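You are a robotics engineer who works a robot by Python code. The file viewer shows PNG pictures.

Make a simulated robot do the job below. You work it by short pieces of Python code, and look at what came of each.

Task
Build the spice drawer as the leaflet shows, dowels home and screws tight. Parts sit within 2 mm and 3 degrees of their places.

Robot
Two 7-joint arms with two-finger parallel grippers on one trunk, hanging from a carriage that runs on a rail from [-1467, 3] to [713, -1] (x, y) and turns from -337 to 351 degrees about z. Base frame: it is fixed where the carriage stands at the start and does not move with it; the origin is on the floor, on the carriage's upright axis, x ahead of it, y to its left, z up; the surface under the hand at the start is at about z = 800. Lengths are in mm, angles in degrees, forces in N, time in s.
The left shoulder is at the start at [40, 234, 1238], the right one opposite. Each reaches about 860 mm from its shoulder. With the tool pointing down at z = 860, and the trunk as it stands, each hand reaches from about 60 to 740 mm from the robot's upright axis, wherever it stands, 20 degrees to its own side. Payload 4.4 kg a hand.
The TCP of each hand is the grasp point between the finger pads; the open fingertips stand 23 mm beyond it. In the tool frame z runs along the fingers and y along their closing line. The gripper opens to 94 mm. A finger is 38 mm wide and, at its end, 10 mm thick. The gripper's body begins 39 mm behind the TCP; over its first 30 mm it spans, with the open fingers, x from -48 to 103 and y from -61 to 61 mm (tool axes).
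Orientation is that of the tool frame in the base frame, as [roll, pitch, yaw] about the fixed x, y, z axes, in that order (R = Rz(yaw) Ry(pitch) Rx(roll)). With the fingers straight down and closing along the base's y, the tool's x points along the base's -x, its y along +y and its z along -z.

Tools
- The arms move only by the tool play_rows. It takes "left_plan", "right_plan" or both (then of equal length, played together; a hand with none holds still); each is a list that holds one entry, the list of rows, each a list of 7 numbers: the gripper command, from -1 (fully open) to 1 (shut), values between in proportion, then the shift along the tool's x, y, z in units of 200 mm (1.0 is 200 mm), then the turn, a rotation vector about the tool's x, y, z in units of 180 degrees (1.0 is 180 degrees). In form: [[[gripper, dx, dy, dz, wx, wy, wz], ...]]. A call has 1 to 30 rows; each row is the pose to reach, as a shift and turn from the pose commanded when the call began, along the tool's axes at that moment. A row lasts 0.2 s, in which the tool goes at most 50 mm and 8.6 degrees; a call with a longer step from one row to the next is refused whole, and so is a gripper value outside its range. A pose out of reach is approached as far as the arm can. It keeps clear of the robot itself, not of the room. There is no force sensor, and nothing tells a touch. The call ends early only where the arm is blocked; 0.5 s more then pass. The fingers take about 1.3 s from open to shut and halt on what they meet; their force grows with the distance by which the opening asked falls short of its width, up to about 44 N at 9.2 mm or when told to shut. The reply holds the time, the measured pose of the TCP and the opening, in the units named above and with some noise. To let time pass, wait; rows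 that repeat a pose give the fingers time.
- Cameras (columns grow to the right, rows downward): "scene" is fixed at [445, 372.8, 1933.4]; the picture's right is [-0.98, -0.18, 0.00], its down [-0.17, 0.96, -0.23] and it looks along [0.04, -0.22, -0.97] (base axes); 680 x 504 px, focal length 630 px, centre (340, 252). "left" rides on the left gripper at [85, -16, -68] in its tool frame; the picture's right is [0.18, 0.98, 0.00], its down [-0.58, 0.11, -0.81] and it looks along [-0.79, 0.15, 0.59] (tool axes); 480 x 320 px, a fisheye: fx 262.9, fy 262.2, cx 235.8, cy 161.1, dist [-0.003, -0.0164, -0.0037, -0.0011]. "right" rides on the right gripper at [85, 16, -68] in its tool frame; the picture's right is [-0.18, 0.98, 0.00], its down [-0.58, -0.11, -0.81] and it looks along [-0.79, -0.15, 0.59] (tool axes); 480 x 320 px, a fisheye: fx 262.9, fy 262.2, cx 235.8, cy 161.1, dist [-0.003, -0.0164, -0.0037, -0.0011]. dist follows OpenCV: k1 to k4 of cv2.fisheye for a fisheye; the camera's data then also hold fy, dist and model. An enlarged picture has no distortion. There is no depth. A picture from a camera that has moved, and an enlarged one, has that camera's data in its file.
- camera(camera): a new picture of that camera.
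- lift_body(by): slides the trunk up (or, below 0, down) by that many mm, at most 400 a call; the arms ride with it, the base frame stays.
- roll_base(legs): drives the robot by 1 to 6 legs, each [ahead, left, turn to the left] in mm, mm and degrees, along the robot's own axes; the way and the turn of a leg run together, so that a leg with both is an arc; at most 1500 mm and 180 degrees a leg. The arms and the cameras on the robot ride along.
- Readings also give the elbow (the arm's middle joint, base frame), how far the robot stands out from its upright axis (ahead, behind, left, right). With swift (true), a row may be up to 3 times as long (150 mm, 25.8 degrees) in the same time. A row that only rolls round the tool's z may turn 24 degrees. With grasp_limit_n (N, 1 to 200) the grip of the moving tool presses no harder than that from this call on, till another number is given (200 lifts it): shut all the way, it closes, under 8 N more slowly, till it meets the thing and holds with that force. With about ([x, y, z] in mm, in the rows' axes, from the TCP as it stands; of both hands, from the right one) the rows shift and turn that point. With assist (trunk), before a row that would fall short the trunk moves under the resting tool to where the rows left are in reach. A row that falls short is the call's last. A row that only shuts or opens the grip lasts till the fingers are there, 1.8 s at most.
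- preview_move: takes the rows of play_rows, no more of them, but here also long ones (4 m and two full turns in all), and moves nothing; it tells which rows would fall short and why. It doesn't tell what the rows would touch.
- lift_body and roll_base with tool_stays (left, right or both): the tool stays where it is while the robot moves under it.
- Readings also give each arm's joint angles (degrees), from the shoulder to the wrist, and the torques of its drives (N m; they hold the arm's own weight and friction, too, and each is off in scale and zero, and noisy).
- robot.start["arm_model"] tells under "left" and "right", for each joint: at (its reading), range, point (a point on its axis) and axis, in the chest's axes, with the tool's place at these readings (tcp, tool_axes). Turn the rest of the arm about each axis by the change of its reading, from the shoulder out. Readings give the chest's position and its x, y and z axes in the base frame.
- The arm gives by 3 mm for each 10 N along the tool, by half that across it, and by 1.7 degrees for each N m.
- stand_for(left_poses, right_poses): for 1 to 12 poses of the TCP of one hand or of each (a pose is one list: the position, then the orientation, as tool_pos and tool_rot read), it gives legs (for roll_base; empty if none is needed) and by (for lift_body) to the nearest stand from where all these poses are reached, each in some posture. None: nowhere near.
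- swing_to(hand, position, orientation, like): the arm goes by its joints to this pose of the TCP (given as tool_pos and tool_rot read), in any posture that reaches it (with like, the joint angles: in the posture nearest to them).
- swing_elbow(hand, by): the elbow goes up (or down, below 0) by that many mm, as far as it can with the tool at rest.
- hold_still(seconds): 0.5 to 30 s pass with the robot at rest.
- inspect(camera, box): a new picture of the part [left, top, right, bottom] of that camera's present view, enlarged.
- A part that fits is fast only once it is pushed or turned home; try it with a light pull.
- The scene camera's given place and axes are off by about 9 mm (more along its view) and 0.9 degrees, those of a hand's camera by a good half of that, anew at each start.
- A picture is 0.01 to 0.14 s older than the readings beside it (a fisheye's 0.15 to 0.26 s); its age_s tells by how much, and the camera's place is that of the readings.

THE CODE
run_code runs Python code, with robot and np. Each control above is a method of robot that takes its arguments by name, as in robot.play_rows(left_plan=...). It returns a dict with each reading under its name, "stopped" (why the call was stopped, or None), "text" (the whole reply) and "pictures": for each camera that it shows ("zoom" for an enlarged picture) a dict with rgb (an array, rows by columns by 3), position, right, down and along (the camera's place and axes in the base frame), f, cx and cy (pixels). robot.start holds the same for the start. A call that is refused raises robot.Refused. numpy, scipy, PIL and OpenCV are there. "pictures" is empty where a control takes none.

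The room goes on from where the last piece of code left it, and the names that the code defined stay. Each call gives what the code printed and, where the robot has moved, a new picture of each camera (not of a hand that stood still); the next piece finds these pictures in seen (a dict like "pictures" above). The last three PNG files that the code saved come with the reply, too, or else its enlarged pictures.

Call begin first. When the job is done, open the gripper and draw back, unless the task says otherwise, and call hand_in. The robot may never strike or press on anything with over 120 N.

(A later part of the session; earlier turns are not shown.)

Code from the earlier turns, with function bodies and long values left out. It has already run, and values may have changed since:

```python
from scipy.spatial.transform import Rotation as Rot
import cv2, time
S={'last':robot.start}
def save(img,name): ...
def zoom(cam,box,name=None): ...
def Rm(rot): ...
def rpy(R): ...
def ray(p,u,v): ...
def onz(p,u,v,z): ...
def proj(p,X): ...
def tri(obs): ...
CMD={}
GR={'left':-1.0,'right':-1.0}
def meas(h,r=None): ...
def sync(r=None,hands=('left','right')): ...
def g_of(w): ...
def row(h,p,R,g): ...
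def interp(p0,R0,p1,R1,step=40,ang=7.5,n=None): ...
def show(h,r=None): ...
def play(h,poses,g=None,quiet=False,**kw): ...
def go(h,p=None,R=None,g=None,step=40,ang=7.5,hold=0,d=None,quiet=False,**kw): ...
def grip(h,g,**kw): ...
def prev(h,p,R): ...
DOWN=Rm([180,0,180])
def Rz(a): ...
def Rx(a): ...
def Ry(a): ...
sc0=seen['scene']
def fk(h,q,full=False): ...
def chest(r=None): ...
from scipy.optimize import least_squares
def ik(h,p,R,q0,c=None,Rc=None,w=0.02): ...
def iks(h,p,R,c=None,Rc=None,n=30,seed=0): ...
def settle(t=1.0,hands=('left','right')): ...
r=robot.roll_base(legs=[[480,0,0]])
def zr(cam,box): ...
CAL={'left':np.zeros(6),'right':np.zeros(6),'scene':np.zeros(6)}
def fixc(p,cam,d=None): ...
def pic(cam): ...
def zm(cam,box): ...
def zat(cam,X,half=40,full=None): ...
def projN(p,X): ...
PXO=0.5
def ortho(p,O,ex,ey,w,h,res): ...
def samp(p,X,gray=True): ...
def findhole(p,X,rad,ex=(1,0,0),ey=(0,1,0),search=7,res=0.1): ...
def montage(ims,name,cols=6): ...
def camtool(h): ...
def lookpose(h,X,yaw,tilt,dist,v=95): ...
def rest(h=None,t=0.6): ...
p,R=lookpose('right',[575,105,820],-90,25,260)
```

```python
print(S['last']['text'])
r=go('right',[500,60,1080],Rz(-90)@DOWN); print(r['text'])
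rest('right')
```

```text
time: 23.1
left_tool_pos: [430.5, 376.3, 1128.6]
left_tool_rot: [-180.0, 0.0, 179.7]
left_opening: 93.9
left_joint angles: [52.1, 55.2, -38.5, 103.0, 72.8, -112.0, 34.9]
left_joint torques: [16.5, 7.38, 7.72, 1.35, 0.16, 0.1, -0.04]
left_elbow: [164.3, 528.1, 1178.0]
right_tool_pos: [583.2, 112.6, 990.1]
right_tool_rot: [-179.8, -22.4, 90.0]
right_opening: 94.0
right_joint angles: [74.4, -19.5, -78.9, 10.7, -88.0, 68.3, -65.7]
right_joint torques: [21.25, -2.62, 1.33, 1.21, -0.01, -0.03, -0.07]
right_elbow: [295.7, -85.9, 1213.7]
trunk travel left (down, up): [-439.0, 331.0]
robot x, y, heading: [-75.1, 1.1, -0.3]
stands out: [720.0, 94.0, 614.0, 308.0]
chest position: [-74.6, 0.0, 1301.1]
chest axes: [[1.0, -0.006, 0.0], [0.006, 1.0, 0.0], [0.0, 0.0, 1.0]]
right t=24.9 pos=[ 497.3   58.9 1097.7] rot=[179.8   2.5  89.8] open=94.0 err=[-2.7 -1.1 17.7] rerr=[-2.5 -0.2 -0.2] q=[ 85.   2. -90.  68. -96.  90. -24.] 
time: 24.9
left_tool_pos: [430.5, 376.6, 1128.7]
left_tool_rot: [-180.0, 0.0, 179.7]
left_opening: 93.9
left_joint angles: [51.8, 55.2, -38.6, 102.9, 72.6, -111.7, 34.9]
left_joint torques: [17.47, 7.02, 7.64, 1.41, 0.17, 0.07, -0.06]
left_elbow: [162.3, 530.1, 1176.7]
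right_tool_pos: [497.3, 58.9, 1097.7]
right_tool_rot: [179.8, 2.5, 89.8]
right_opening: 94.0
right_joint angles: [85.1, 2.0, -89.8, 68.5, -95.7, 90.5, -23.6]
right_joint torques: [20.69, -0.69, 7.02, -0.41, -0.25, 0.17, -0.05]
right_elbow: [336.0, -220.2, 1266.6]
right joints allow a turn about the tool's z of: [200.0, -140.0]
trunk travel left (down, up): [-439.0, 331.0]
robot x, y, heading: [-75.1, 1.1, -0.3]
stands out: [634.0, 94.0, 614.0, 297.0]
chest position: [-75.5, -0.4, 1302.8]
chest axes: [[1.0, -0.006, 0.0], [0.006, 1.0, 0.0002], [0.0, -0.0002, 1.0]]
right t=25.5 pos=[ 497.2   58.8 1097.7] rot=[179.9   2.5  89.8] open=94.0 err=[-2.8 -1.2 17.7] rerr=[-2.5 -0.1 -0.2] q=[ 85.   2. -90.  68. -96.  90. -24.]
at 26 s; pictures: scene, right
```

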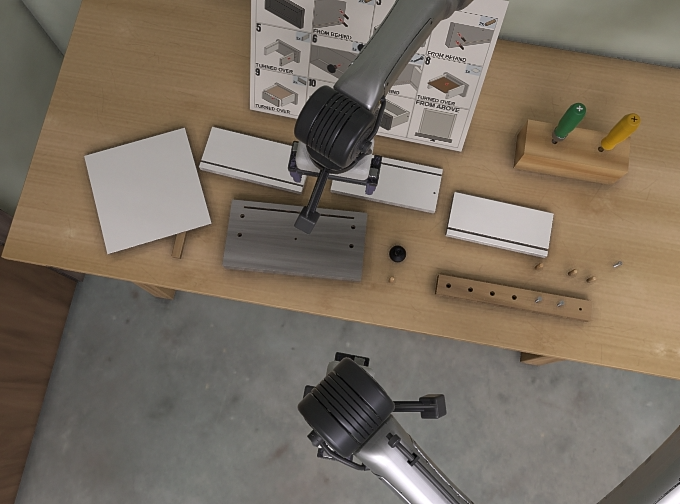

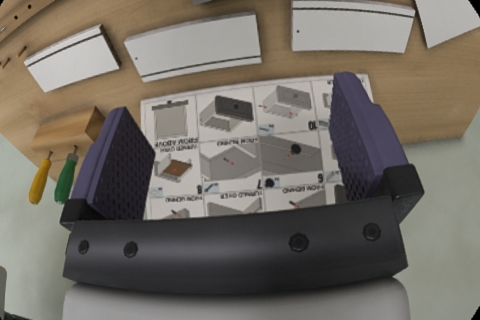

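```python
def play(h,poses,g=None,quiet=False,**kw):
    if g is not None: GR[h]=g
    for i in range(0,len(poses),30):
        ch=poses[i:i+30]
        rows=[row(h,p,R,GR[h]) for p,R in ch]
        r=robot.play_rows(**{h+'_plan':[rows]},**kw); S['last']=r
        extra=[l for l in r['text'].split('\n') if not l.startswith(('time','left_','right_','trunk travel','robot x','stands out','chest','left joints allow','right joints allow'))]
        if extra: print('TEXT:',extra)
        if r['stopped']:
            print('STOP',r['stopped']); CMD[h]=(np.array(ch[-1][0],float),ch[-1][1]); show(h); sync(hands=(h,)); raise RuntimeError('stopped')
        CMD[h]=(np.array(ch[-1][0],float),ch[-1][1])
        if np.linalg.norm(meas(h)[0]-CMD[h][0])>S.get('tol',15):
            show(h); sync(hands=(h,)); raise RuntimeError('fell short')
    if not quiet: show(h)
    return r
def mv(h,p=None,R=None,d=None,tol=0.25,it=3,g=None,step=40,ang=7.5,quiet=False,**kw):
    # free-air move, closed loop on the readings
    p=CMD[h][0] if p is None else np.array(p,float)
    if d is not None: p=p+np.array(d,float)
    R=CMD[h][1] if R is None else R
    for k in range(it+1):
        sync(hands=(h,))
        go(h,p,R,g=g,step=step,ang=ang,quiet=True,hold=1 if k==0 else 0,**kw)
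        if it: rest(t=0.5)
        pm,Rmm=meas(h)
        if np.linalg.norm(pm-p)<tol and np.degrees(Rot.from_matrix(Rmm@R.T).magnitude())<0.15+tol*0.2: break
    if not quiet: show(h)
sync()
mv('right',[450,60,1080],Rz(-90)@DOWN)
for d in ([0.3,0,0],[0.3,0,0],[-0.3,0,0],[-0.3,0,0],[0,0.5,0],[0,-0.5,0],[0,0,-1],[0,0,1],[5,0,0],[-5,0,0],[0,0,-20],[0,0,20]):
    go('right',d=d,quiet=True); a=meas('right')[0]-CMD['right'][0]; rest(t=0.5); print(d,a,meas('right')[0]-CMD['right'][0],S['last']['time'])
```

```text
right t=29.9 pos=[ 448.6   59.8 1079.2] rot=[-180.    0.   90.] open=94.0 err=[-1.4 -0.2 -0.8] rerr=[ 0.  0. -0.] q=[ 83.   6. -90.  82. -97.  88. -15.] 
[0.3, 0, 0] [-2.4 -0.9 -1.3] [-2.4 -0.9 -1.3] 30.8
[0.3, 0, 0] [-1.2 -1.4 -1.1] [-1.2 -1.4 -1.2] 31.7
[-0.3, 0, 0] [-0.9 -1.4 -1.2] [-0.9 -1.5 -1.2] 32.5
[-0.3, 0, 0] [-0.5 -1.5 -1.2] [-0.6 -1.5 -1.2] 33.3
[0, 0.5, 0] [-0.6 -2.  -1.2] [-0.6 -1.9 -1.2] 34.1
[0, -0.5, 0] [-0.6 -1.5 -1.2] [-0.6 -1.5 -1.2] 34.9
[0, 0, -1] [-1.4 -1.2 -2. ] [-1.5 -1.1 -2. ] 35.9
[0, 0, 1] [-1.9 -2.7 -0.2] [-1.7 -2.6 -0.3] 37.0
[5, 0, 0] [-2.3 -1.  -1.5] [-1.5 -1.   0. ] 37.9
[-5, 0, 0] [0.2 0.1 0.3] [0.4 0.  0.2] 38.9
[0, 0, -20] [-0.5 -0.2 -0.9] [-0.1 -0.3 -0.4] 40.1
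[0, 0, 20] [ 1.  -0.8  1. ] [ 0.8 -0.8  0.5] 41.2
at 41 s; pictures: scene, right
```

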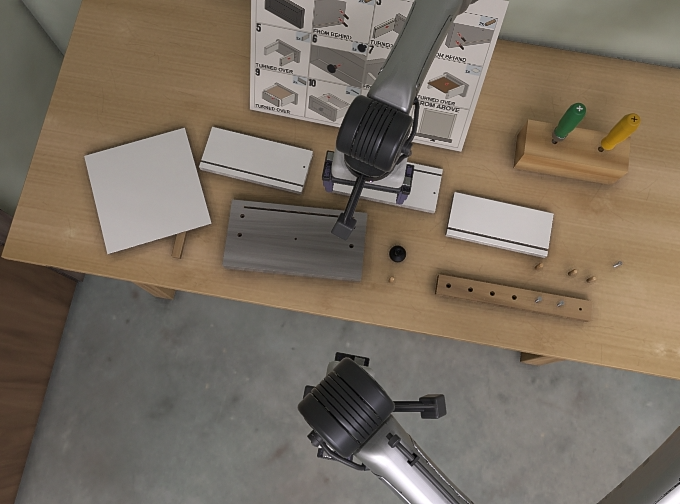

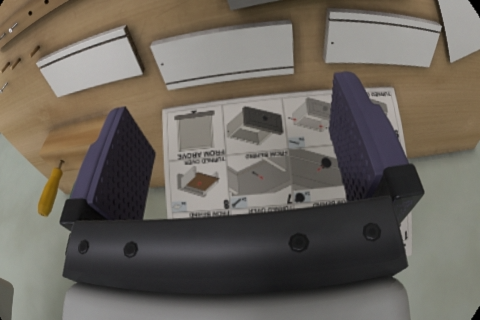

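```python
sync()
go('right',[480,120,1040],Rz(-90)@DOWN,quiet=True); go('right',[470,150,990],Rz(-90)@Ry(25)@DOWN); rest('right')
f=pic('right')
HB=np.array([338.,-38,812])
X=onz(sc0,352.5,227,820); print(X, proj(f,X))
z=zat('right',X); Y,s,r_,vis=findhole(z,X,4.0,search=14); print(Y,s,r_)
ims=[z['rgb'],vis]
X=Y
for d in ([0,0,0],[0,0,0],[0.3,0,0],[0.3,0,0],[-0.3,0,0],[-0.3,0,0],[0,0.5,0],[0,-0.5,0],[0,0,-1],[0,0,1],[5,0,0],[-5,0,0],[0,0,-20],[0,0,20]):
    go('right',d=d,quiet=True); rest(t=0.5); z=zat('right',X); Y,s,r_,vis=findhole(z,X,4.0,search=4)
    p,R=meas('right'); pc,Rc=CMD['right']; t,_=camtool('right')
    print(d,'tool-cmd',p-pc,'cam-cmd',z['position']-(pc+Rc@t),'hole',Y-X,'chest',S['last']['chest position'],S['last']['right_joint angles'])
montage(ims,'a.png')
```

```text
right t=43.2 pos=[468.9 148.4 988.4] rot=[179.9 -25.2  90.1] open=94.0 err=[-1.1 -1.6 -1.6] rerr=[ 0.2  -0.09  0.06] q=[  69.    0.  -86.   67. -100.   63.  -26.] 
right t=43.8 pos=[468.8 148.4 988.5] rot=[180.  -25.1  90.1] open=94.0 err=[-1.2 -1.6 -1.5] rerr=[0.1 0.  0.1] q=[  69.    0.  -86.   67. -100.   63.  -26.] 
[476.2   67.07 820.  ] [264.76 147.4 ]
[461.73  52.85 820.  ] 0.3302042 4.0
[0, 0, 0] tool-cmd [-1.2 -1.4 -1.4] cam-cmd [-0.4  -1.3   0.85] hole [-0.43 -0.2   0.  ] chest [-75.5, -0.6, 1302.8] [69.1, 0.0, -85.7, 66.9, -100.0, 62.8, -26.5]
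[0, 0, 0] tool-cmd [-1.2 -1.4 -1.4] cam-cmd [-0.5  -1.3   0.85] hole [-0.5  -0.23  0.  ] chest [-75.5, -0.6, 1302.8] [69.1, 0.0, -85.7, 66.9, -99.9, 62.8, -26.5]
[0.3, 0, 0] tool-cmd [-1.5 -1.5 -1.4] cam-cmd [-0.7  -1.3   0.85] hole [-0.42 -0.19  0.  ] chest [-75.5, -0.6, 1302.8] [69.1, 0.0, -85.7, 66.9, -100.0, 62.8, -26.5]
[0.3, 0, 0] tool-cmd [-2.  -0.1 -1.7] cam-cmd [-0.7  -0.1   0.85] hole [-1.16 -0.55  0.  ] chest [-75.5, -0.6, 1302.8] [69.1, -0.3, -85.7, 66.5, -99.9, 62.8, -26.7]
[-0.3, 0, 0] tool-cmd [-2.   0.7 -0.8] cam-cmd [-1.1  -0.3   0.15] hole [-0.8   0.24  0.  ] chest [-75.6, -0.6, 1302.8] [69.1, -0.2, -85.7, 66.8, -100.0, 62.8, -26.5]
[-0.3, 0, 0] tool-cmd [-1.8  0.8 -0.7] cam-cmd [-0.8  -0.2   0.15] hole [-0.77  0.26  0.  ] chest [-75.5, -0.6, 1302.8] [69.1, -0.2, -85.7, 66.8, -100.0, 62.8, -26.5]
[0, 0.5, 0] tool-cmd [-1.8  0.  -1.7] cam-cmd [-0.9   0.1  -1.15] hole [-0.65 -0.2   0.  ] chest [-75.6, -0.6, 1302.8] [69.1, -0.4, -85.8, 66.6, -100.0, 62.7, -26.5]
[0, -0.5, 0] tool-cmd [-1.5  0.2 -1.4] cam-cmd [-1.4  -0.5  -0.25] hole [-1.05 -0.93  0.  ] chest [-75.5, -0.6, 1302.8] [69.0, -0.2, -85.8, 66.7, -100.0, 62.7, -26.5]
[0, 0, -1] tool-cmd [-1.6  0.3 -0.4] cam-cmd [-1.5  -0.4   0.75] hole [-1.07 -0.88  0.  ] chest [-75.5, -0.6, 1302.8] [69.0, -0.2, -85.8, 66.7, -100.0, 62.7, -26.5]
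[0, 0, 1] tool-cmd [-1.   0.6 -1.2] cam-cmd [-1.2   0.5   1.95] hole [-1.54  0.25  0.  ] chest [-75.5, -0.6, 1302.8] [69.1, -0.2, -85.7, 66.8, -100.0, 62.8, -26.4]
[5, 0, 0] tool-cmd [-1.4 -0.7 -0.2] cam-cmd [-1.8  -1.9  -0.65] hole [-2.34 -0.64  0.  ] chest [-75.5, -0.6, 1302.8] [69.2, -0.5, -85.5, 65.4, -99.5, 62.9, -27.7]
[-5, 0, 0] tool-cmd [-0.7 -1.  -1.7] cam-cmd [-1.1  -0.2  -0.05] hole [-1.36  1.06  0.  ] chest [-75.6, -0.6, 1302.8] [69.1, -0.1, -85.8, 66.9, -100.0, 62.8, -26.5]
[0, 0, -20] tool-cmd [-1.2 -1.  -1.8] cam-cmd [-1.4  -0.7  -0.65] hole [-1.02  0.38  0.  ] chest [-75.5, -0.6, 1302.8] [67.5, -0.6, -86.4, 65.1, -100.5, 61.3, -27.8]
[0, 0, 20] tool-cmd [-2.9 -0.2  0.2] cam-cmd [-2.    0.8  -0.65] hole [-1.11  0.37  0.  ] chest [-75.5, -0.6, 1302.8] [69.1, -0.3, -85.8, 66.9, -100.0, 62.7, -26.3]
at 57 s; pictures: scene, right, a.png
```

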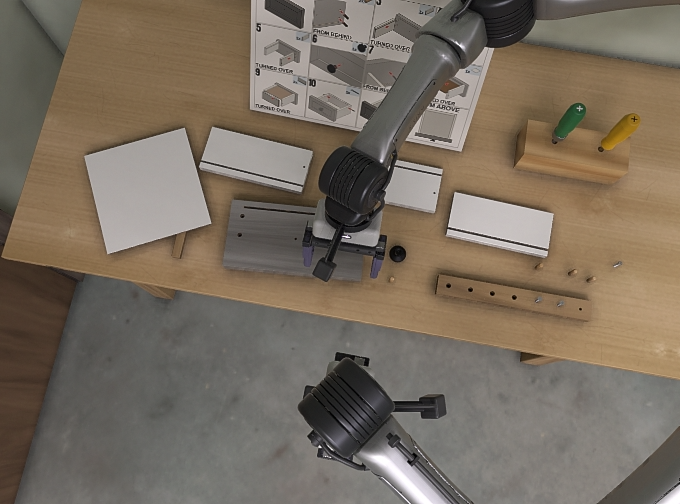

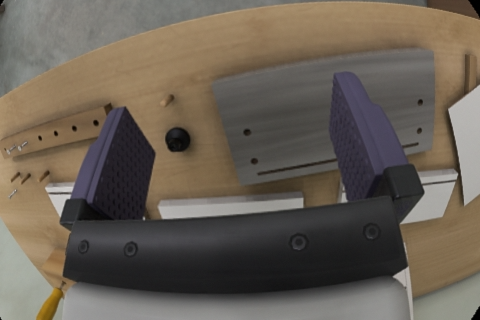

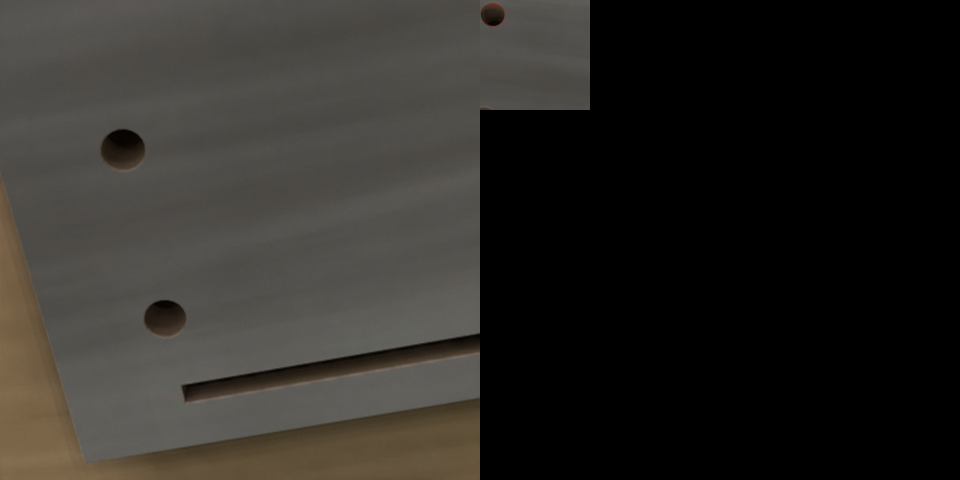

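```python
def ascmd(z,h,pose=None):
    p,R=pose or CMD[h]; t,Rc=camtool(h); q=dict(z); q['position']=p+R@t; q['right'],q['down'],q['along']=(R@Rc).T; return q
X0=None
for d in ([0,0,0],[0.3,0,0],[0.3,0,0],[0.3,0,0],[-0.3,0,0],[-0.3,0,0],[-0.3,0,0],[0,0.5,0],[0,0.5,0],[0,-0.5,0],[0,-0.5,0],[0,0,-1],[0,0,1],[5,0,0],[-5,0,0],[0,5,0],[0,-5,0],[0,0,-20],[0,0,20],[0,0,20],[0,0,-20]):
    go('right',d=d,quiet=True); rest(t=0.5); z=ascmd(zat('right',X),'right'); Y,s,r_,vis=findhole(z,X,4.0,search=4)
    if X0 is None: X0=Y
    print(d,'true err',X0-Y, 'torq',S['last']['right_joint torques'])
```

```text
[0, 0, 0] true err [0. 0. 0.] torq [20.0, -2.59, 6.41, 1.89, -0.13, -0.24, -0.05]
[0.3, 0, 0] true err [-0.28 -0.02  0.  ] torq [20.01, -2.39, 6.5, 1.88, -0.14, -0.25, -0.04]
[0.3, 0, 0] true err [ 0.58 -0.67  0.  ] torq [20.0, -2.43, 6.48, 1.91, -0.17, -0.26, -0.04]
[0.3, 0, 0] true err [ 0.22 -0.71  0.  ] torq [19.92, -2.53, 6.72, 1.7, -0.14, -0.23, -0.05]
[-0.3, 0, 0] true err [ 0.54 -0.69  0.  ] torq [19.57, -2.36, 6.37, 1.67, -0.15, -0.21, -0.06]
[-0.3, 0, 0] true err [ 0.85 -0.69  0.  ] torq [19.82, -2.37, 6.32, 1.69, -0.16, -0.22, -0.06]
[-0.3, 0, 0] true err [ 0.16 -0.98  0.  ] torq [19.98, -2.81, 6.54, 2.08, -0.16, -0.23, -0.04]
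[0, 0.5, 0] true err [ 0.18 -1.45  0.  ] torq [19.88, -2.65, 6.55, 1.79, -0.15, -0.21, -0.03]
[0, 0.5, 0] true err [-0.08 -0.84  0.  ] torq [20.03, -2.35, 6.49, 2.1, -0.13, -0.21, -0.04]
[0, -0.5, 0] true err [ 0.16 -1.46  0.  ] torq [19.89, -3.13, 6.47, 1.85, -0.16, -0.24, -0.06]
[0, -0.5, 0] true err [ 0.13 -0.85  0.  ] torq [19.58, -2.56, 6.23, 1.85, -0.12, -0.29, -0.03]
[0, 0, -1] true err [ 0.09 -0.78  0.  ] torq [19.63, -2.61, 6.56, 1.8, -0.15, -0.25, -0.06]
[0, 0, 1] true err [ 0.02 -0.73  0.  ] torq [19.84, -2.35, 6.61, 1.77, -0.15, -0.25, -0.03]
[5, 0, 0] true err [ 0.72 -0.68  0.  ] torq [19.96, -2.59, 6.51, 1.89, -0.15, -0.21, -0.04]
[-5, 0, 0] true err [ 0.67 -0.62  0.  ] torq [19.84, -2.78, 6.46, 1.84, -0.15, -0.25, -0.03]
[0, 5, 0] true err [ 0.37 -0.14  0.  ] torq [19.66, -2.06, 6.37, 1.76, -0.11, -0.26, -0.06]
[0, -5, 0] true err [ 0.48 -0.24  0.  ] torq [20.0, -2.78, 6.56, 2.03, -0.13, -0.28, -0.04]
[0, 0, -20] true err [0.08 0.23 0.  ] torq [20.03, -2.34, 6.59, 2.08, -0.13, -0.17, -0.02]
[0, 0, 20] true err [ 0.92 -1.17  0.  ] torq [19.55, -2.97, 6.2, 1.73, -0.15, -0.25, -0.03]
[0, 0, 20] true err [1.13 0.44 0.  ] torq [19.59, -2.23, 6.59, 1.76, -0.15, -0.25, -0.05]
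[0, 0, -20] true err [1.27 0.77 0.  ] torq [20.08, -2.15, 6.51, 2.14, -0.13, -0.21, -0.05]
at 78 s; pictures: scene, 224_zoom.png, 228_zoom.png, 232_zoom.png
```

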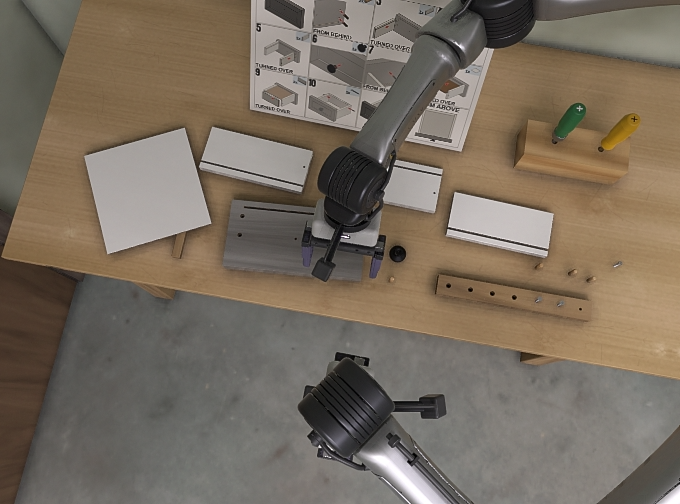

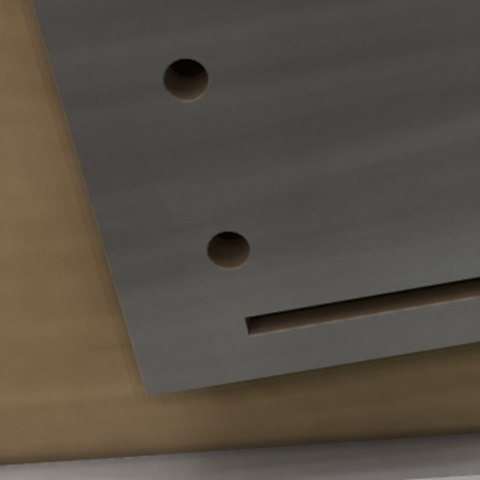

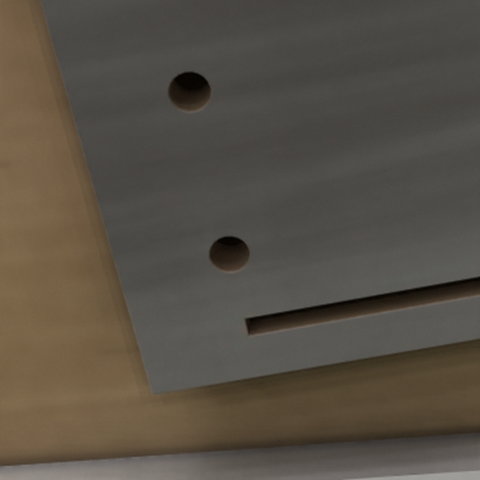

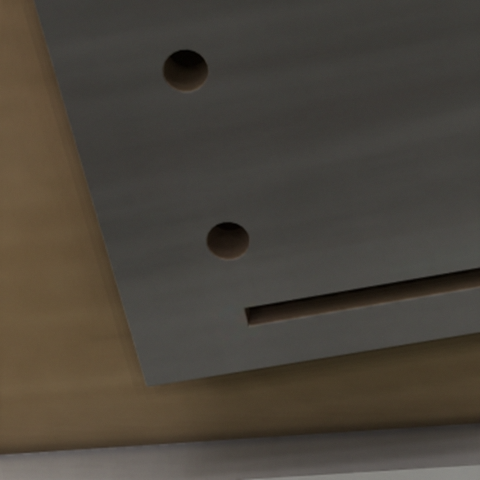

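```python
go('right',[470,60,1100],Rz(-90)@DOWN)
sync(hands=('left',))
prev('left',[380,376,1128],Rz(-140)@DOWN)
go('left',[380,376,1128],Rz(-70)@DOWN); go('left',[380,376,1128],Rz(-135)@DOWN); rest('left')
go('left',[380,376,1128],Rz(-135)@Ry(-20)@DOWN); rest('left')
save(zoom('left',[90,0,390,220])['rgb'][::-1,::-1],'a.png')
```

```text
right t=79.2 pos=[ 469.1   58.8 1096.4] rot=[179.9  -0.1  90.1] open=94.0 err=[-0.9 -1.2 -3.6] rerr=[ 0.1 -0.1  0.1] q=[ 85.   5. -90.  77. -95.  89. -18.] 
every row is in reach
left t=81.6 pos=[ 379.6  376.7 1129. ] rot=[179.9  -0.2 109.7] open=93.9 err=[-0.4  0.7  1. ] rerr=[ 0.22 -0.03 -0.3 ] q=[  58.   67.  -52.  114.   82. -102.  -28.] 
left t=83.9 pos=[ 379.4  377.1 1129.2] rot=[-179.9    0.    44.8] open=93.9 err=[-0.6  1.1  1.2] rerr=[ 0.07  0.07 -0.2 ] q=[  60.   68.  -54.  114.   82. -101.  -93.] 
left t=84.5 pos=[ 379.5  376.8 1129.2] rot=[179.9  -0.1  44.9] open=93.9 err=[-0.5  0.8  1.2] rerr=[-0.   -0.14 -0.1 ] q=[  60.   68.  -54.  114.   82. -101.  -93.] 
left t=85.4 pos=[ 379.3  374.9 1128.6] rot=[-179.9   19.9   44.7] open=93.9 err=[-0.7 -1.1  0.6] rerr=[ 0.14 -0.   -0.33] q=[  59.   65.  -52.  102.   99. -105.  -98.] 
left t=86.0 pos=[ 379.2  374.7 1128.4] rot=[180.   19.7  44.8] open=93.9 err=[-0.8 -1.3  0.4] rerr=[ 0.21 -0.21 -0.2 ] q=[  59.   65.  -52.  103.   99. -105.  -98.]
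at 86 s; pictures: scene, right, left, a.png
```

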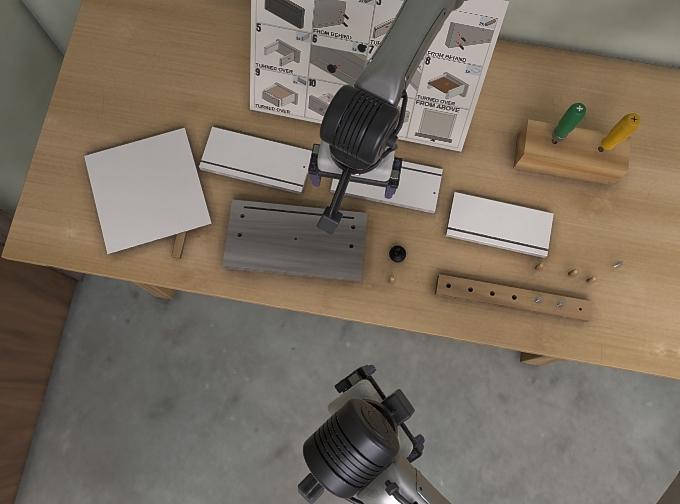

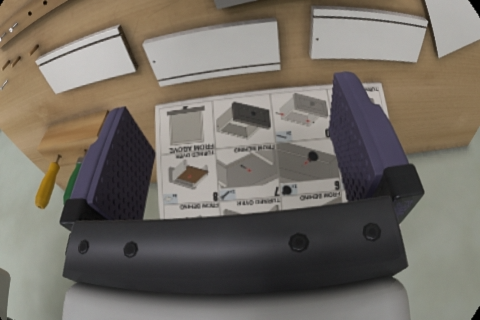

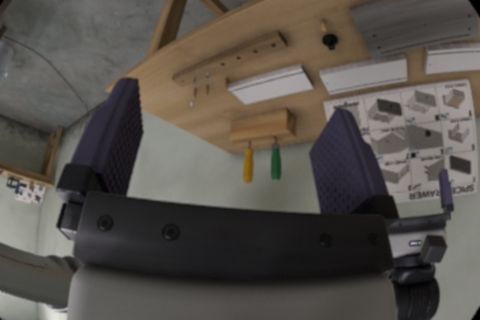

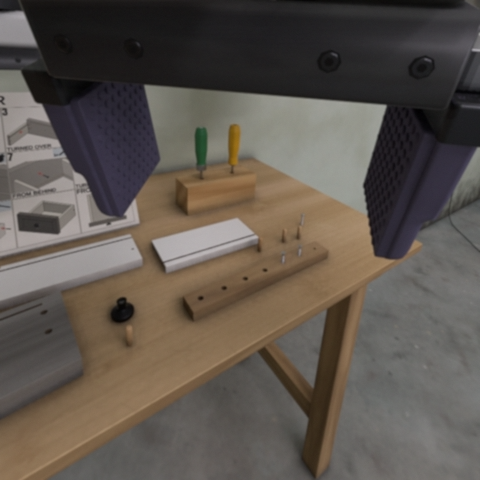

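```python
go('left',[380,376,1128],Rz(-90)@DOWN,quiet=True)
r=robot.roll_base(legs=[[190,0,0]]); print(r['stopped']); settle(1.5); print(S['last']['robot x, y, heading'])
off=np.array([-14.5,-14.2,0])
PT={}
for n,(u,v,z,rad) in dict(f1=(352.5,227,822,4),f2=(351,246,822,4),f3=(242.5,216,822,4),f4=(240,235,822,4),fc=(296,239,822,2.4),sA=(304.5,167,815,2.4),sB=(434.5,193,815,2.4),r1=(448,286,820,4.3),r2=(470.5,290,820,4.3),r3=(492.5,293.5,820,4.3),r4=(514.5,297.5,820,4.3),r7=(581,309.5,820,2.5)).items():
    PT[n]=[onz(sc0,u,v,z)+off,rad]
MASK={}
m=np.zeros((320,480),np.uint8)
cv2.fillPoly(m,[np.array([[0,0],[479,0],[479,200],[430,185],[390,100],[352,62],[325,65],[322,150],[340,195],[152,210],[163,150],[130,100],[105,103],[55,195],[0,200]])],1); MASK['right']=m
m=np.zeros((320,480),np.uint8)
cv2.fillPoly(m,[np.array([[0,0],[479,0],[479,200],[405,195],[360,105],[330,102],[303,150],[312,205],[135,190],[150,120],[145,72],[112,72],[52,165],[0,200]])],1); MASK['left']=m
def toolcam(z,h):
    # nominal camera pose: mean of the camera's own reading and the tool's reading
    a=z['raw']; p,R=meas(h); t,Rc=camtool(h)
    Rn=np.c_[a['right'],a['down'],a['along']]
    Rmn=Rot.from_matrix([Rn,R@Rc]).mean().as_matrix()
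    return (np.array(a['position'])+p+R@t)/2,Rmn
VIEWS=[]
def collect(h,search=6,names=None):
    f=pic(h); obs={}; ims=[]
    for n,(X,rad) in PT.items():
        if names and n not in names: continue
        d=X-f['position']
        if d@f['along']<0 or np.linalg.norm(d)>520 or -d[2]/np.linalg.norm(d)<0.45: continue
        u,v=proj(f,X)
        if not(25<u<455 and 12<v<300) or not MASK[h][int(v),int(u)]: continue
        z=zat(h,X,full=f); Y,s,r_,vis=findhole(z,X,rad,search=search)
        cv2.putText(vis,f'{n} {s:.2f} {r_:.1f}',(2,10),0,0.35,(255,255,0),1); ims.append(vis)
        if s>0.15:
            dd=Y-z['position']; dd=np.array([dd@z['right'],dd@z['down'],dd@z['along']]); obs[n]=dd/np.linalg.norm(dd)
    P,Rn=toolcam(f,h); VIEWS.append(dict(h=h,P=P,R=Rn,obs=obs))
    return ims
ims=[]
for X,yaw,tilt,dist in [([560,90,820],-90,25,300),([500,80,820],-45,10,300),([520,80,820],0,20,300)]:
    p,R=lookpose('right',X,yaw,tilt,dist); sync(hands=('right',)); go('right',p,R); rest(t=0.8); ims+=collect('right',search=10)
montage(ims,'a.png',cols=8)
```

```text
None
[110.7, -3.8, -0.4]
right t=92.6 pos=[ 579.7  113.8 1012.7] rot=[179.6 -24.9  90.2] open=94.0 err=[0.82 1.1  0.87] rerr=[-0.1  -0.36  0.03] q=[  70.   10.  -88.   92. -106.   65.   -9.] 
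right t=95.2 pos=[461.1 143.5 998.4] rot=[179.8  -9.9 135. ] open=94.0 err=[-1.64 -0.46 -1.02] rerr=[ 0.07 -0.21 -0.03] q=[  74.   -1.  -98.   98. -101.   77.  -36.] 
right t=97.8 pos=[ 480.8   98.  1008.2] rot=[ 179.8  -20.2 -179.7] open=94.0 err=[ 0.13 -0.88 -0.93] rerr=[0.19 0.2  0.23] q=[ 75.   3. -96.  93. -85.  84. -91.]
at 99 s; pictures: scene, right, left, a.png
```

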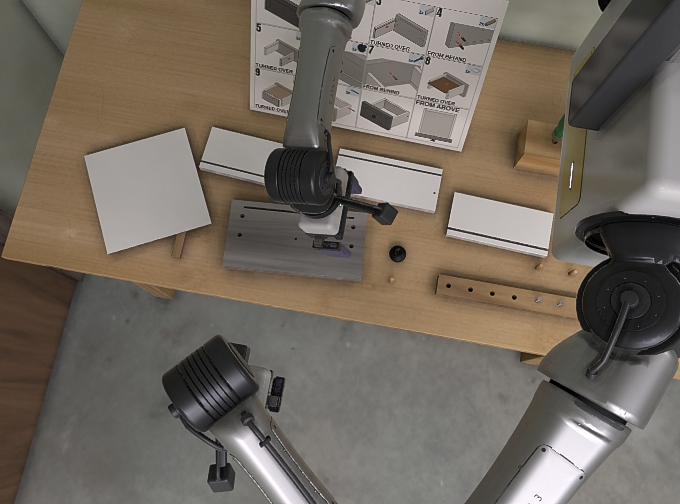

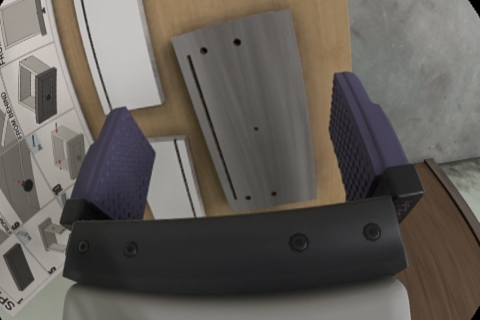

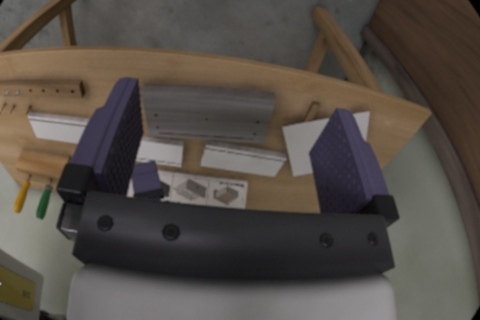

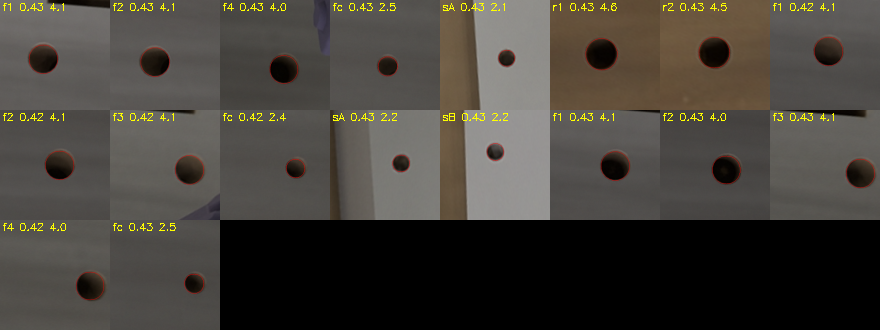

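```python
def BA(verbose=True):
    names=sorted({n for v in VIEWS for n in v['obs']}); V=[v for v in VIEWS if v['obs']]
    cams=['right','left','scene']
    x0=np.r_[np.concatenate([CAL[c] for c in cams]),np.concatenate([PT[n][0] for n in names]),np.zeros(6*len(V))]
    def res(x,det=False):
        cal={c:x[6*i:6*i+6] for i,c in enumerate(cams)}; X=x[18:18+3*len(names)].reshape(-1,3); E=x[18+3*len(names):].reshape(-1,6); out=[];px=[]
        for v,e in zip(V,E):
            d=cal[v['h']]; Rn=Rot.from_rotvec(np.radians(e[3:])).as_matrix()@v['R']
            P=v['P']+e[:3]+Rn@d[:3]; R=Rn@Rot.from_rotvec(np.radians(d[3:])).as_matrix()
            for n,o in v['obs'].items():
                q=R.T@(X[names.index(n)]-P); L=np.linalg.norm(q); er=(q/L-o)*L; out.append(er/(0.08 if v['h']!='scene' else 0.15)); px.append(np.linalg.norm(er))
            out.append(e/(np.array([0.5,0.5,0.5,0.1,0.1,0.1]) if v['h']!='scene' else 0.01))
        for c in cams: out.append(cal[c]/(np.array([4,4,4,.6,.6,.6]) if c!='scene' else np.array([9,9,15,1,1,1])))
        out.append((X-np.array([PT[n][0] for n in names])).ravel()/20)
        return (np.array(px),E) if det else np.concatenate(out)
    s=least_squares(res,x0,loss='soft_l1',f_scale=3); x=s.x
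    sd=np.sqrt(np.diag(np.linalg.inv(s.jac.T@s.jac)))
    for i,c in enumerate(cams): CAL[c]=x[6*i:6*i+6]; print(c,CAL[c],'+-',sd[6*i:6*i+6])
    for i,n in enumerate(names):
        PT[n][0]=x[18+3*i:21+3*i]
        if verbose: print(n,PT[n][0],sd[18+3*i:21+3*i])
    px,E=res(x,True); print('resid mm',px.mean(),px.max(),'pose corr rms',np.sqrt((E**2).mean(0)))
BA()
ims=[]
for X,yaw,tilt,dist in [([500,90,820],45,20,260),([470,90,820],0,0,230),([470,100,820],-60,35,220),([400,100,820],-120,20,300),([420,100,820],-170,10,280),([520,100,820],-180,25,260)]:
    p,R=lookpose('right',X,yaw,tilt,dist); sync(hands=('right',)); print(p); go('right',p,R); rest(t=0.8); ims+=collect('right',search=5)
montage(ims,'a.png',cols=9); BA()
```

```text
right [ 0.76 -0.73  0.1   0.12  0.18  0.08] +- [1.6  2.02 3.48 0.33 0.35 0.38]
left [-0.  0.  0.  0. -0. -0.] +- [4.  4.  4.  0.6 0.6 0.6]
scene [-0. -0.  0.  0. -0.  0.] +- [ 9.  9. 15.  1.  1.  1.]
f1 [462.36  57.36 825.96] [1.05 0.94 2.78]
f2 [459.3   93.34 825.8 ] [1.12 0.96 2.73]
f3 [666.94  74.26 826.45] [1.71 1.28 3.08]
f4 [664.33 110.22 826.02] [1.71 1.35 3.29]
fc [562.07  98.82 826.28] [0.82 0.78 2.75]
r1 [275.19 131.66 818.99] [14.9   2.71 13.51]
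r2 [234.85 131.33 818.52] [15.65  2.95 12.68]
sA [575.57 -46.5  813.84] [1.3  1.63 3.33]
sB [323.65 -40.14 814.67] [ 5.78 13.25 14.17]
resid mm 0.00788044571935676 0.02788209001488541 pose corr rms [0.01 0.01 0.13 0.01 0.01 0.03]
[471.18  81.29 971.51]
right t=100.1 pos=[470.1  81.1 972.7] rot=[-180.   -19.7 -135. ] open=94.0 err=[-1.08 -0.19  1.19] rerr=[ 0.21 -0.21  0.  ] q=[  76.   -2. -103.   91.  -90.   91. -131.] 
[411.91 100.74 930.07]
right t=102.8 pos=[411.7 102.  928.5] rot=[-179.8   -0.2 -179.8] open=94.0 err=[-0.21  1.26 -1.57] rerr=[-0.2  0.2  0.2] q=[  69.   -0. -107.  105. -115.   81.  -70.] 
[486.39  90.75 933.58]
TEXT: ['stopped in row 9 (right hand): the arm was blocked; the commanded pose is now the measured one']
STOP stopped in row 9 (right hand): the arm was blocked; the commanded pose is now the measured one
right t=106.5 pos=[472.8  93.3 940.4] rot=[175.1 -24.9 138.2] open=94.0 err=[-13.59   2.55   6.82] rerr=[-5.17 -9.69 15.69] q=[  63.   12.  -94.   99. -101.   66.  -52.] STOPPED stopped in row 9 (right hand): the arm was blocked; the commanded pose is now the measured one
Traceback (most recent call last):
  File "code19", line 27, in <module>
    p,R=lookpose('right',X,yaw,tilt,dist); sync(hands=('right',)); print(p); go('right',p,R); rest(t=0.8); ims+=collect('right',search=5)
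                                                                             ~~^^^^^^^^^^^^^
  File "code4", line 38, in go
    return play(h,ps,g,quiet=quiet,**kw)
  File "code14", line 11, in play
    print('STOP',r['stopped']); CMD[h]=(np.array(ch[-1][0],float),ch[-1][1]); show(h); sync(hands=(h,)); raise RuntimeError('stopped')
                                                                                                         ^^^^^^^^^^^^^^^^^^^^^^^^^^^^^
RuntimeError: stopped
at 106 s; pictures: scene, right, 285_zoom.png, 286_zoom.png, 287_zoom.png
```

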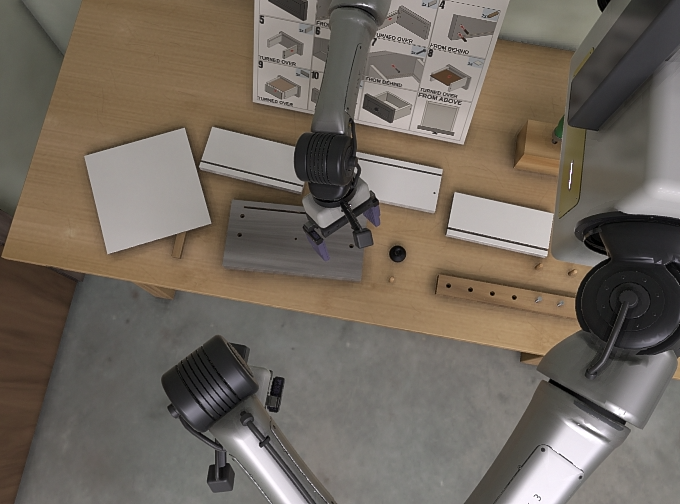

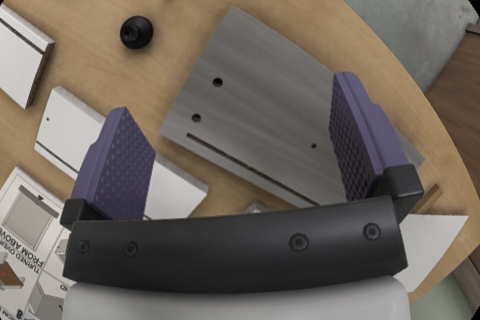

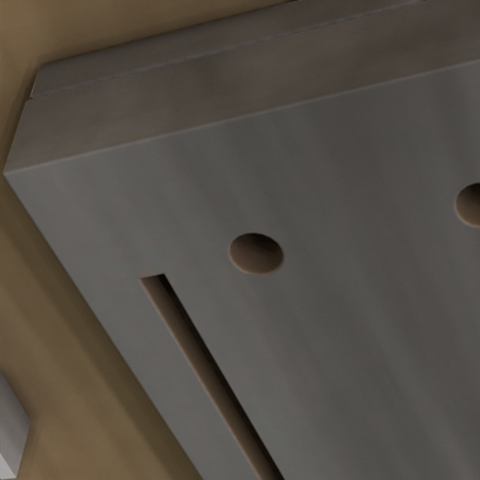

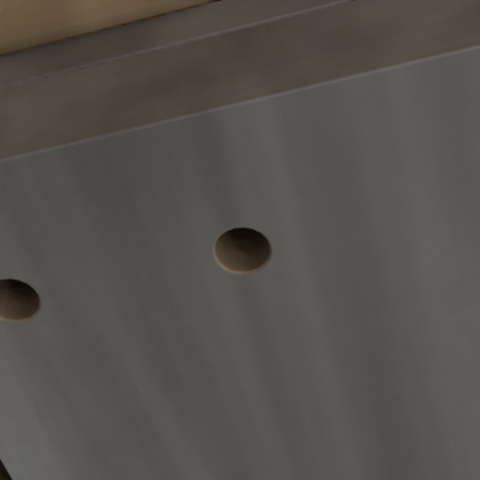

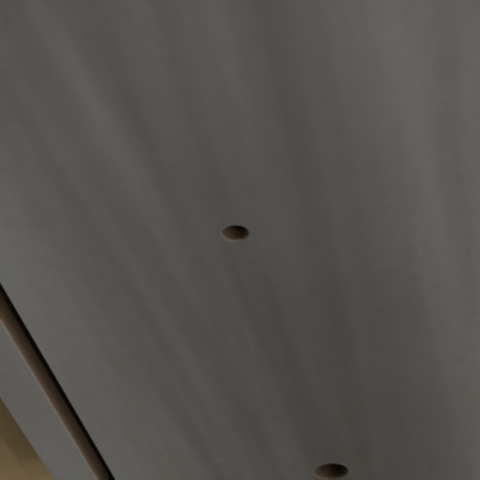

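```python
print(S['last']['right_elbow'])
r=robot.lift_body(by=120); print(r['stopped']); settle(1.0); print(S['last']['right_elbow'],S['last']['chest position'])
go('right',[470,40,1130],Rz(-90)@DOWN); rest()
print(S['last']['right_elbow'])
fa=pic('right'); save(fa['rgb'],'a.png')
go('right',[470,-60,1230],Rz(-90)@Ry(10)@DOWN); rest()
fb=pic('right'); print(S['last']['right_elbow'])
fl=pic('left')
save(zoom('right',[100,40,400,220])['rgb'],'b.png')
```

```text
[482.9, -282.4, 1128.1]
None
[483.3, -283.6, 1248.4] [112.2, -1.2, 1419.2]
right t=111.6 pos=[ 473.1   39.6 1130.2] rot=[-179.8   -0.2   90.1] open=94.0 err=[ 3.1 -0.4  0.2] rerr=[0.2 0.2 0.1] q=[  72.   12.  -94.  113. -109.   90.   11.] 
[501.0, -284.1, 1302.4]
TEXT: ['stopped in row 4 (right hand): the arm was blocked; the commanded pose is now the measured one']
STOP stopped in row 4 (right hand): the arm was blocked; the commanded pose is now the measured one
right t=114.1 pos=[ 467.7    2.4 1181.6] rot=[179.7  -5.4  90.2] open=94.0 err=[ -2.3  62.4 -48.4] rerr=[-4.6  -0.31  0.16] q=[  75.   20.  -88.  122. -105.   89.   10.] STOPPED stopped in row 4 (right hand): the arm was blocked; the commanded pose is now the measured one
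Traceback (most recent call last):
  File "code20", line 7, in <module>
    go('right',[470,-60,1230],Rz(-90)@Ry(10)@DOWN); rest()
    ~~^^^^^^^^^^^^^^^^^^^^^^^^^^^^^^^^^^^^^^^^^^^^
  File "code4", line 38, in go
    return play(h,ps,g,quiet=quiet,**kw)
  File "code14", line 11, in play
    print('STOP',r['stopped']); CMD[h]=(np.array(ch[-1][0],float),ch[-1][1]); show(h); sync(hands=(h,)); raise RuntimeError('stopped')
                                                                                                         ^^^^^^^^^^^^^^^^^^^^^^^^^^^^^
RuntimeError: stopped
at 114 s; pictures: scene, right, left, a.png
```

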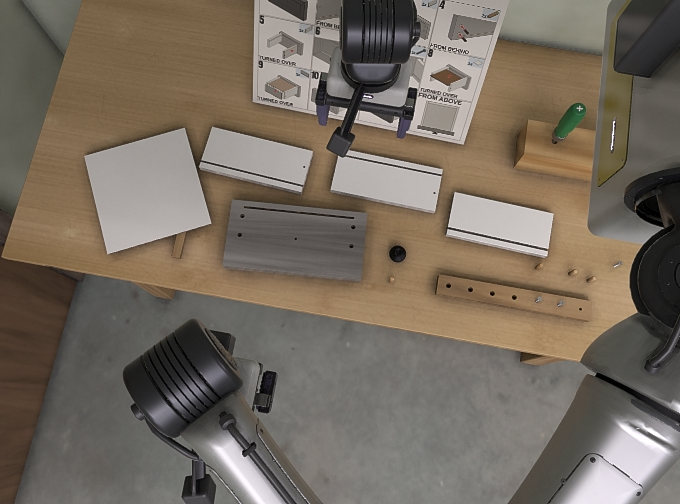

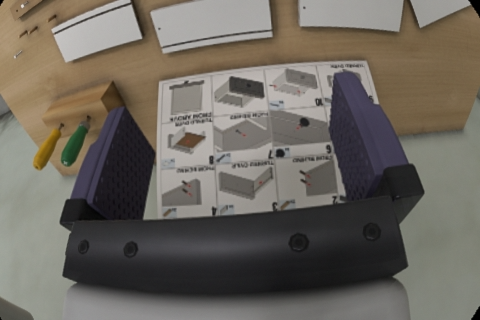

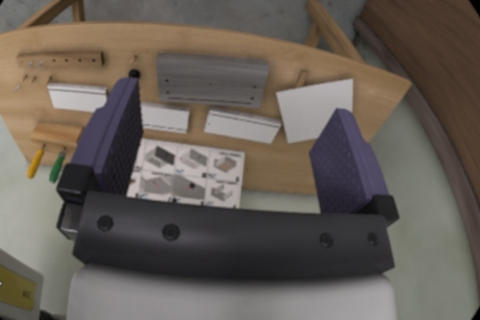

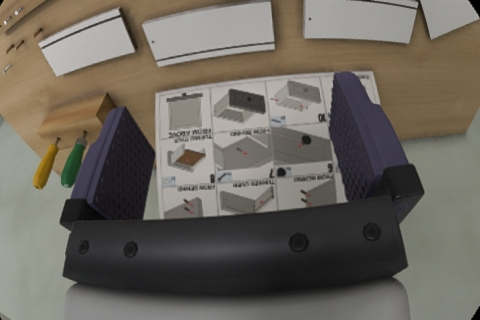

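```python
print(S['last']['text'])
c,Rc=chest(); print(c+fk('right',S['last']['right_joint angles'],True)[2]@Rc.T)
fb=pic('right'); fl=pic('left')
a=zoom('left',[20,100,260,230]); save(a['rgb'],'a.png')
zs=zoom('scene',[480,0,680,120]); save(zs['rgb'],'b.png')
for u,v in [(505,39),(600,54),(680,68)]: print(onz(sc0,u,v,800)+off)
```

```text
time: 114.1
left_tool_pos: [567.2, 376.3, 1247.3]
left_tool_rot: [-179.9, 0.2, 90.1]
left_opening: 93.9
left_joint angles: [59.2, 67.2, -53.4, 113.4, 82.6, -101.5, -47.9]
left_joint torques: [14.2, 6.19, 8.35, 0.3, 0.15, 0.11, -0.01]
left_elbow: [311.1, 568.8, 1348.9]
right_tool_pos: [467.7, 2.4, 1181.6]
right_tool_rot: [179.7, -5.4, 90.2]
right_opening: 94.0
right_joint angles: [74.7, 20.5, -88.1, 122.4, -105.4, 89.3, 10.5]
right_joint torques: [16.35, -0.21, 6.75, 1.28, -0.33, -0.09, -0.07]
right_elbow: [498.9, -341.9, 1324.6]
right joints allow a turn about the tool's z of: [170.0, -180.0]
trunk travel left (down, up): [-556.0, 214.0]
robot x, y, heading: [110.7, -3.9, -0.5]
stands out: [514.0, 94.0, 649.0, 397.0]
chest position: [112.3, -1.4, 1419.2]
chest axes: [[1.0, -0.0062, 0.0], [0.0062, 1.0, -0.0002], [0.0, 0.0002, 1.0]]
stopped in row 4 (right hand): the arm was blocked; the commanded pose is now the measured one
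[[ 151.3  -163.05 1419.23]
 [ 150.85 -235.95 1419.25]
 [ 252.09 -276.   1391.48]
 [ 499.39 -339.99 1324.82]
 [ 509.78 -231.8  1325.72]
 [ 468.67  -14.98 1343.77]
 [ 469.04   -9.68 1289.03]]
[ 227.83 -391.47  800.  ]
[  37.38 -391.51  800.  ]
[-121.39 -388.53  800.  ]
at 114 s; pictures: a.png, b.png
```

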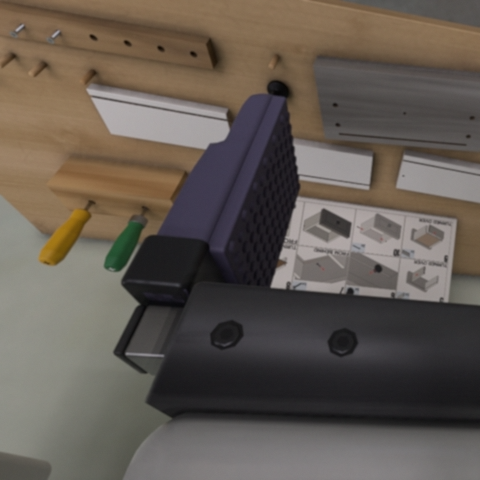

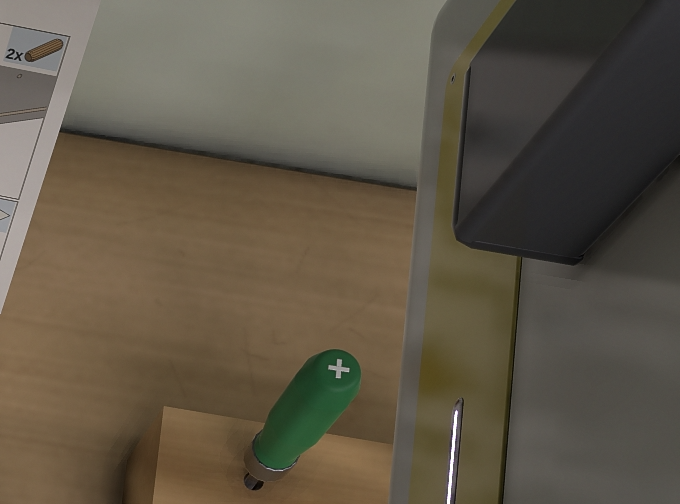

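```python
sync(hands=('right',))
q0=np.array(S['last']['right_joint angles'])
qp,e=ik('right',np.array([470,50,1130.]),Rz(-90)@DOWN,q0); c,Rc=chest(); print(qp,c+Rc@fk('right',qp,True)[2][3])
go('right',[470,50,1130],Rz(-90)@DOWN,step=25); rest(); print(S['last']['right_elbow'],S['last']['stands out'])
fa=pic('right'); fl=pic('left')
save(zoom('left',[110,110,270,230])['rgb'],'a.png')
zl=zoom('left',[110,110,270,230]); 
print([onz(pic('scene'),u,v,800)+off for u,v in [(464,143),(253,102)]])
# leaflet top from the earlier views
st=robot.start['pictures']
print(tri([(st['right'],36,160),(fb,0,0)])[0] if False else '')
Lb=onz(sc0,250,109,800)+off; Rb=onz(sc0,461,151,800)+off; print(Lb,Rb)
for t in (1060,1080,1100,1120):
    print(t,onz(st['right'],36,160,t))
```

```text
[  71.8    10.41  -93.6   111.62 -109.18   90.28   11.38] [ 505.26 -275.11 1300.56]
right t=115.1 pos=[ 469.4   48.3 1130.7] rot=[-179.9   -0.1   90.3] open=94.0 err=[-0.6 -1.7  0.7] rerr=[0.1 0.1 0.3] q=[  72.   11.  -94.  112. -109.   90.   11.] 
[503.7, -277.2, 1299.0] [514.0, 94.0, 649.0, 335.0]
[array([ 279.47, -155.49,  800.  ]), array([ 697.28, -168.28,  800.  ])]

[ 700.01 -152.72  800.  ] [ 283.   -138.16  800.  ]
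1060 [ 702.42 -305.97 1060.  ]
1080 [ 681.94 -269.48 1080.  ]
1100 [ 661.46 -232.98 1100.  ]
1120 [ 640.98 -196.48 1120.  ]
at 116 s; pictures: scene, right, a.png
```

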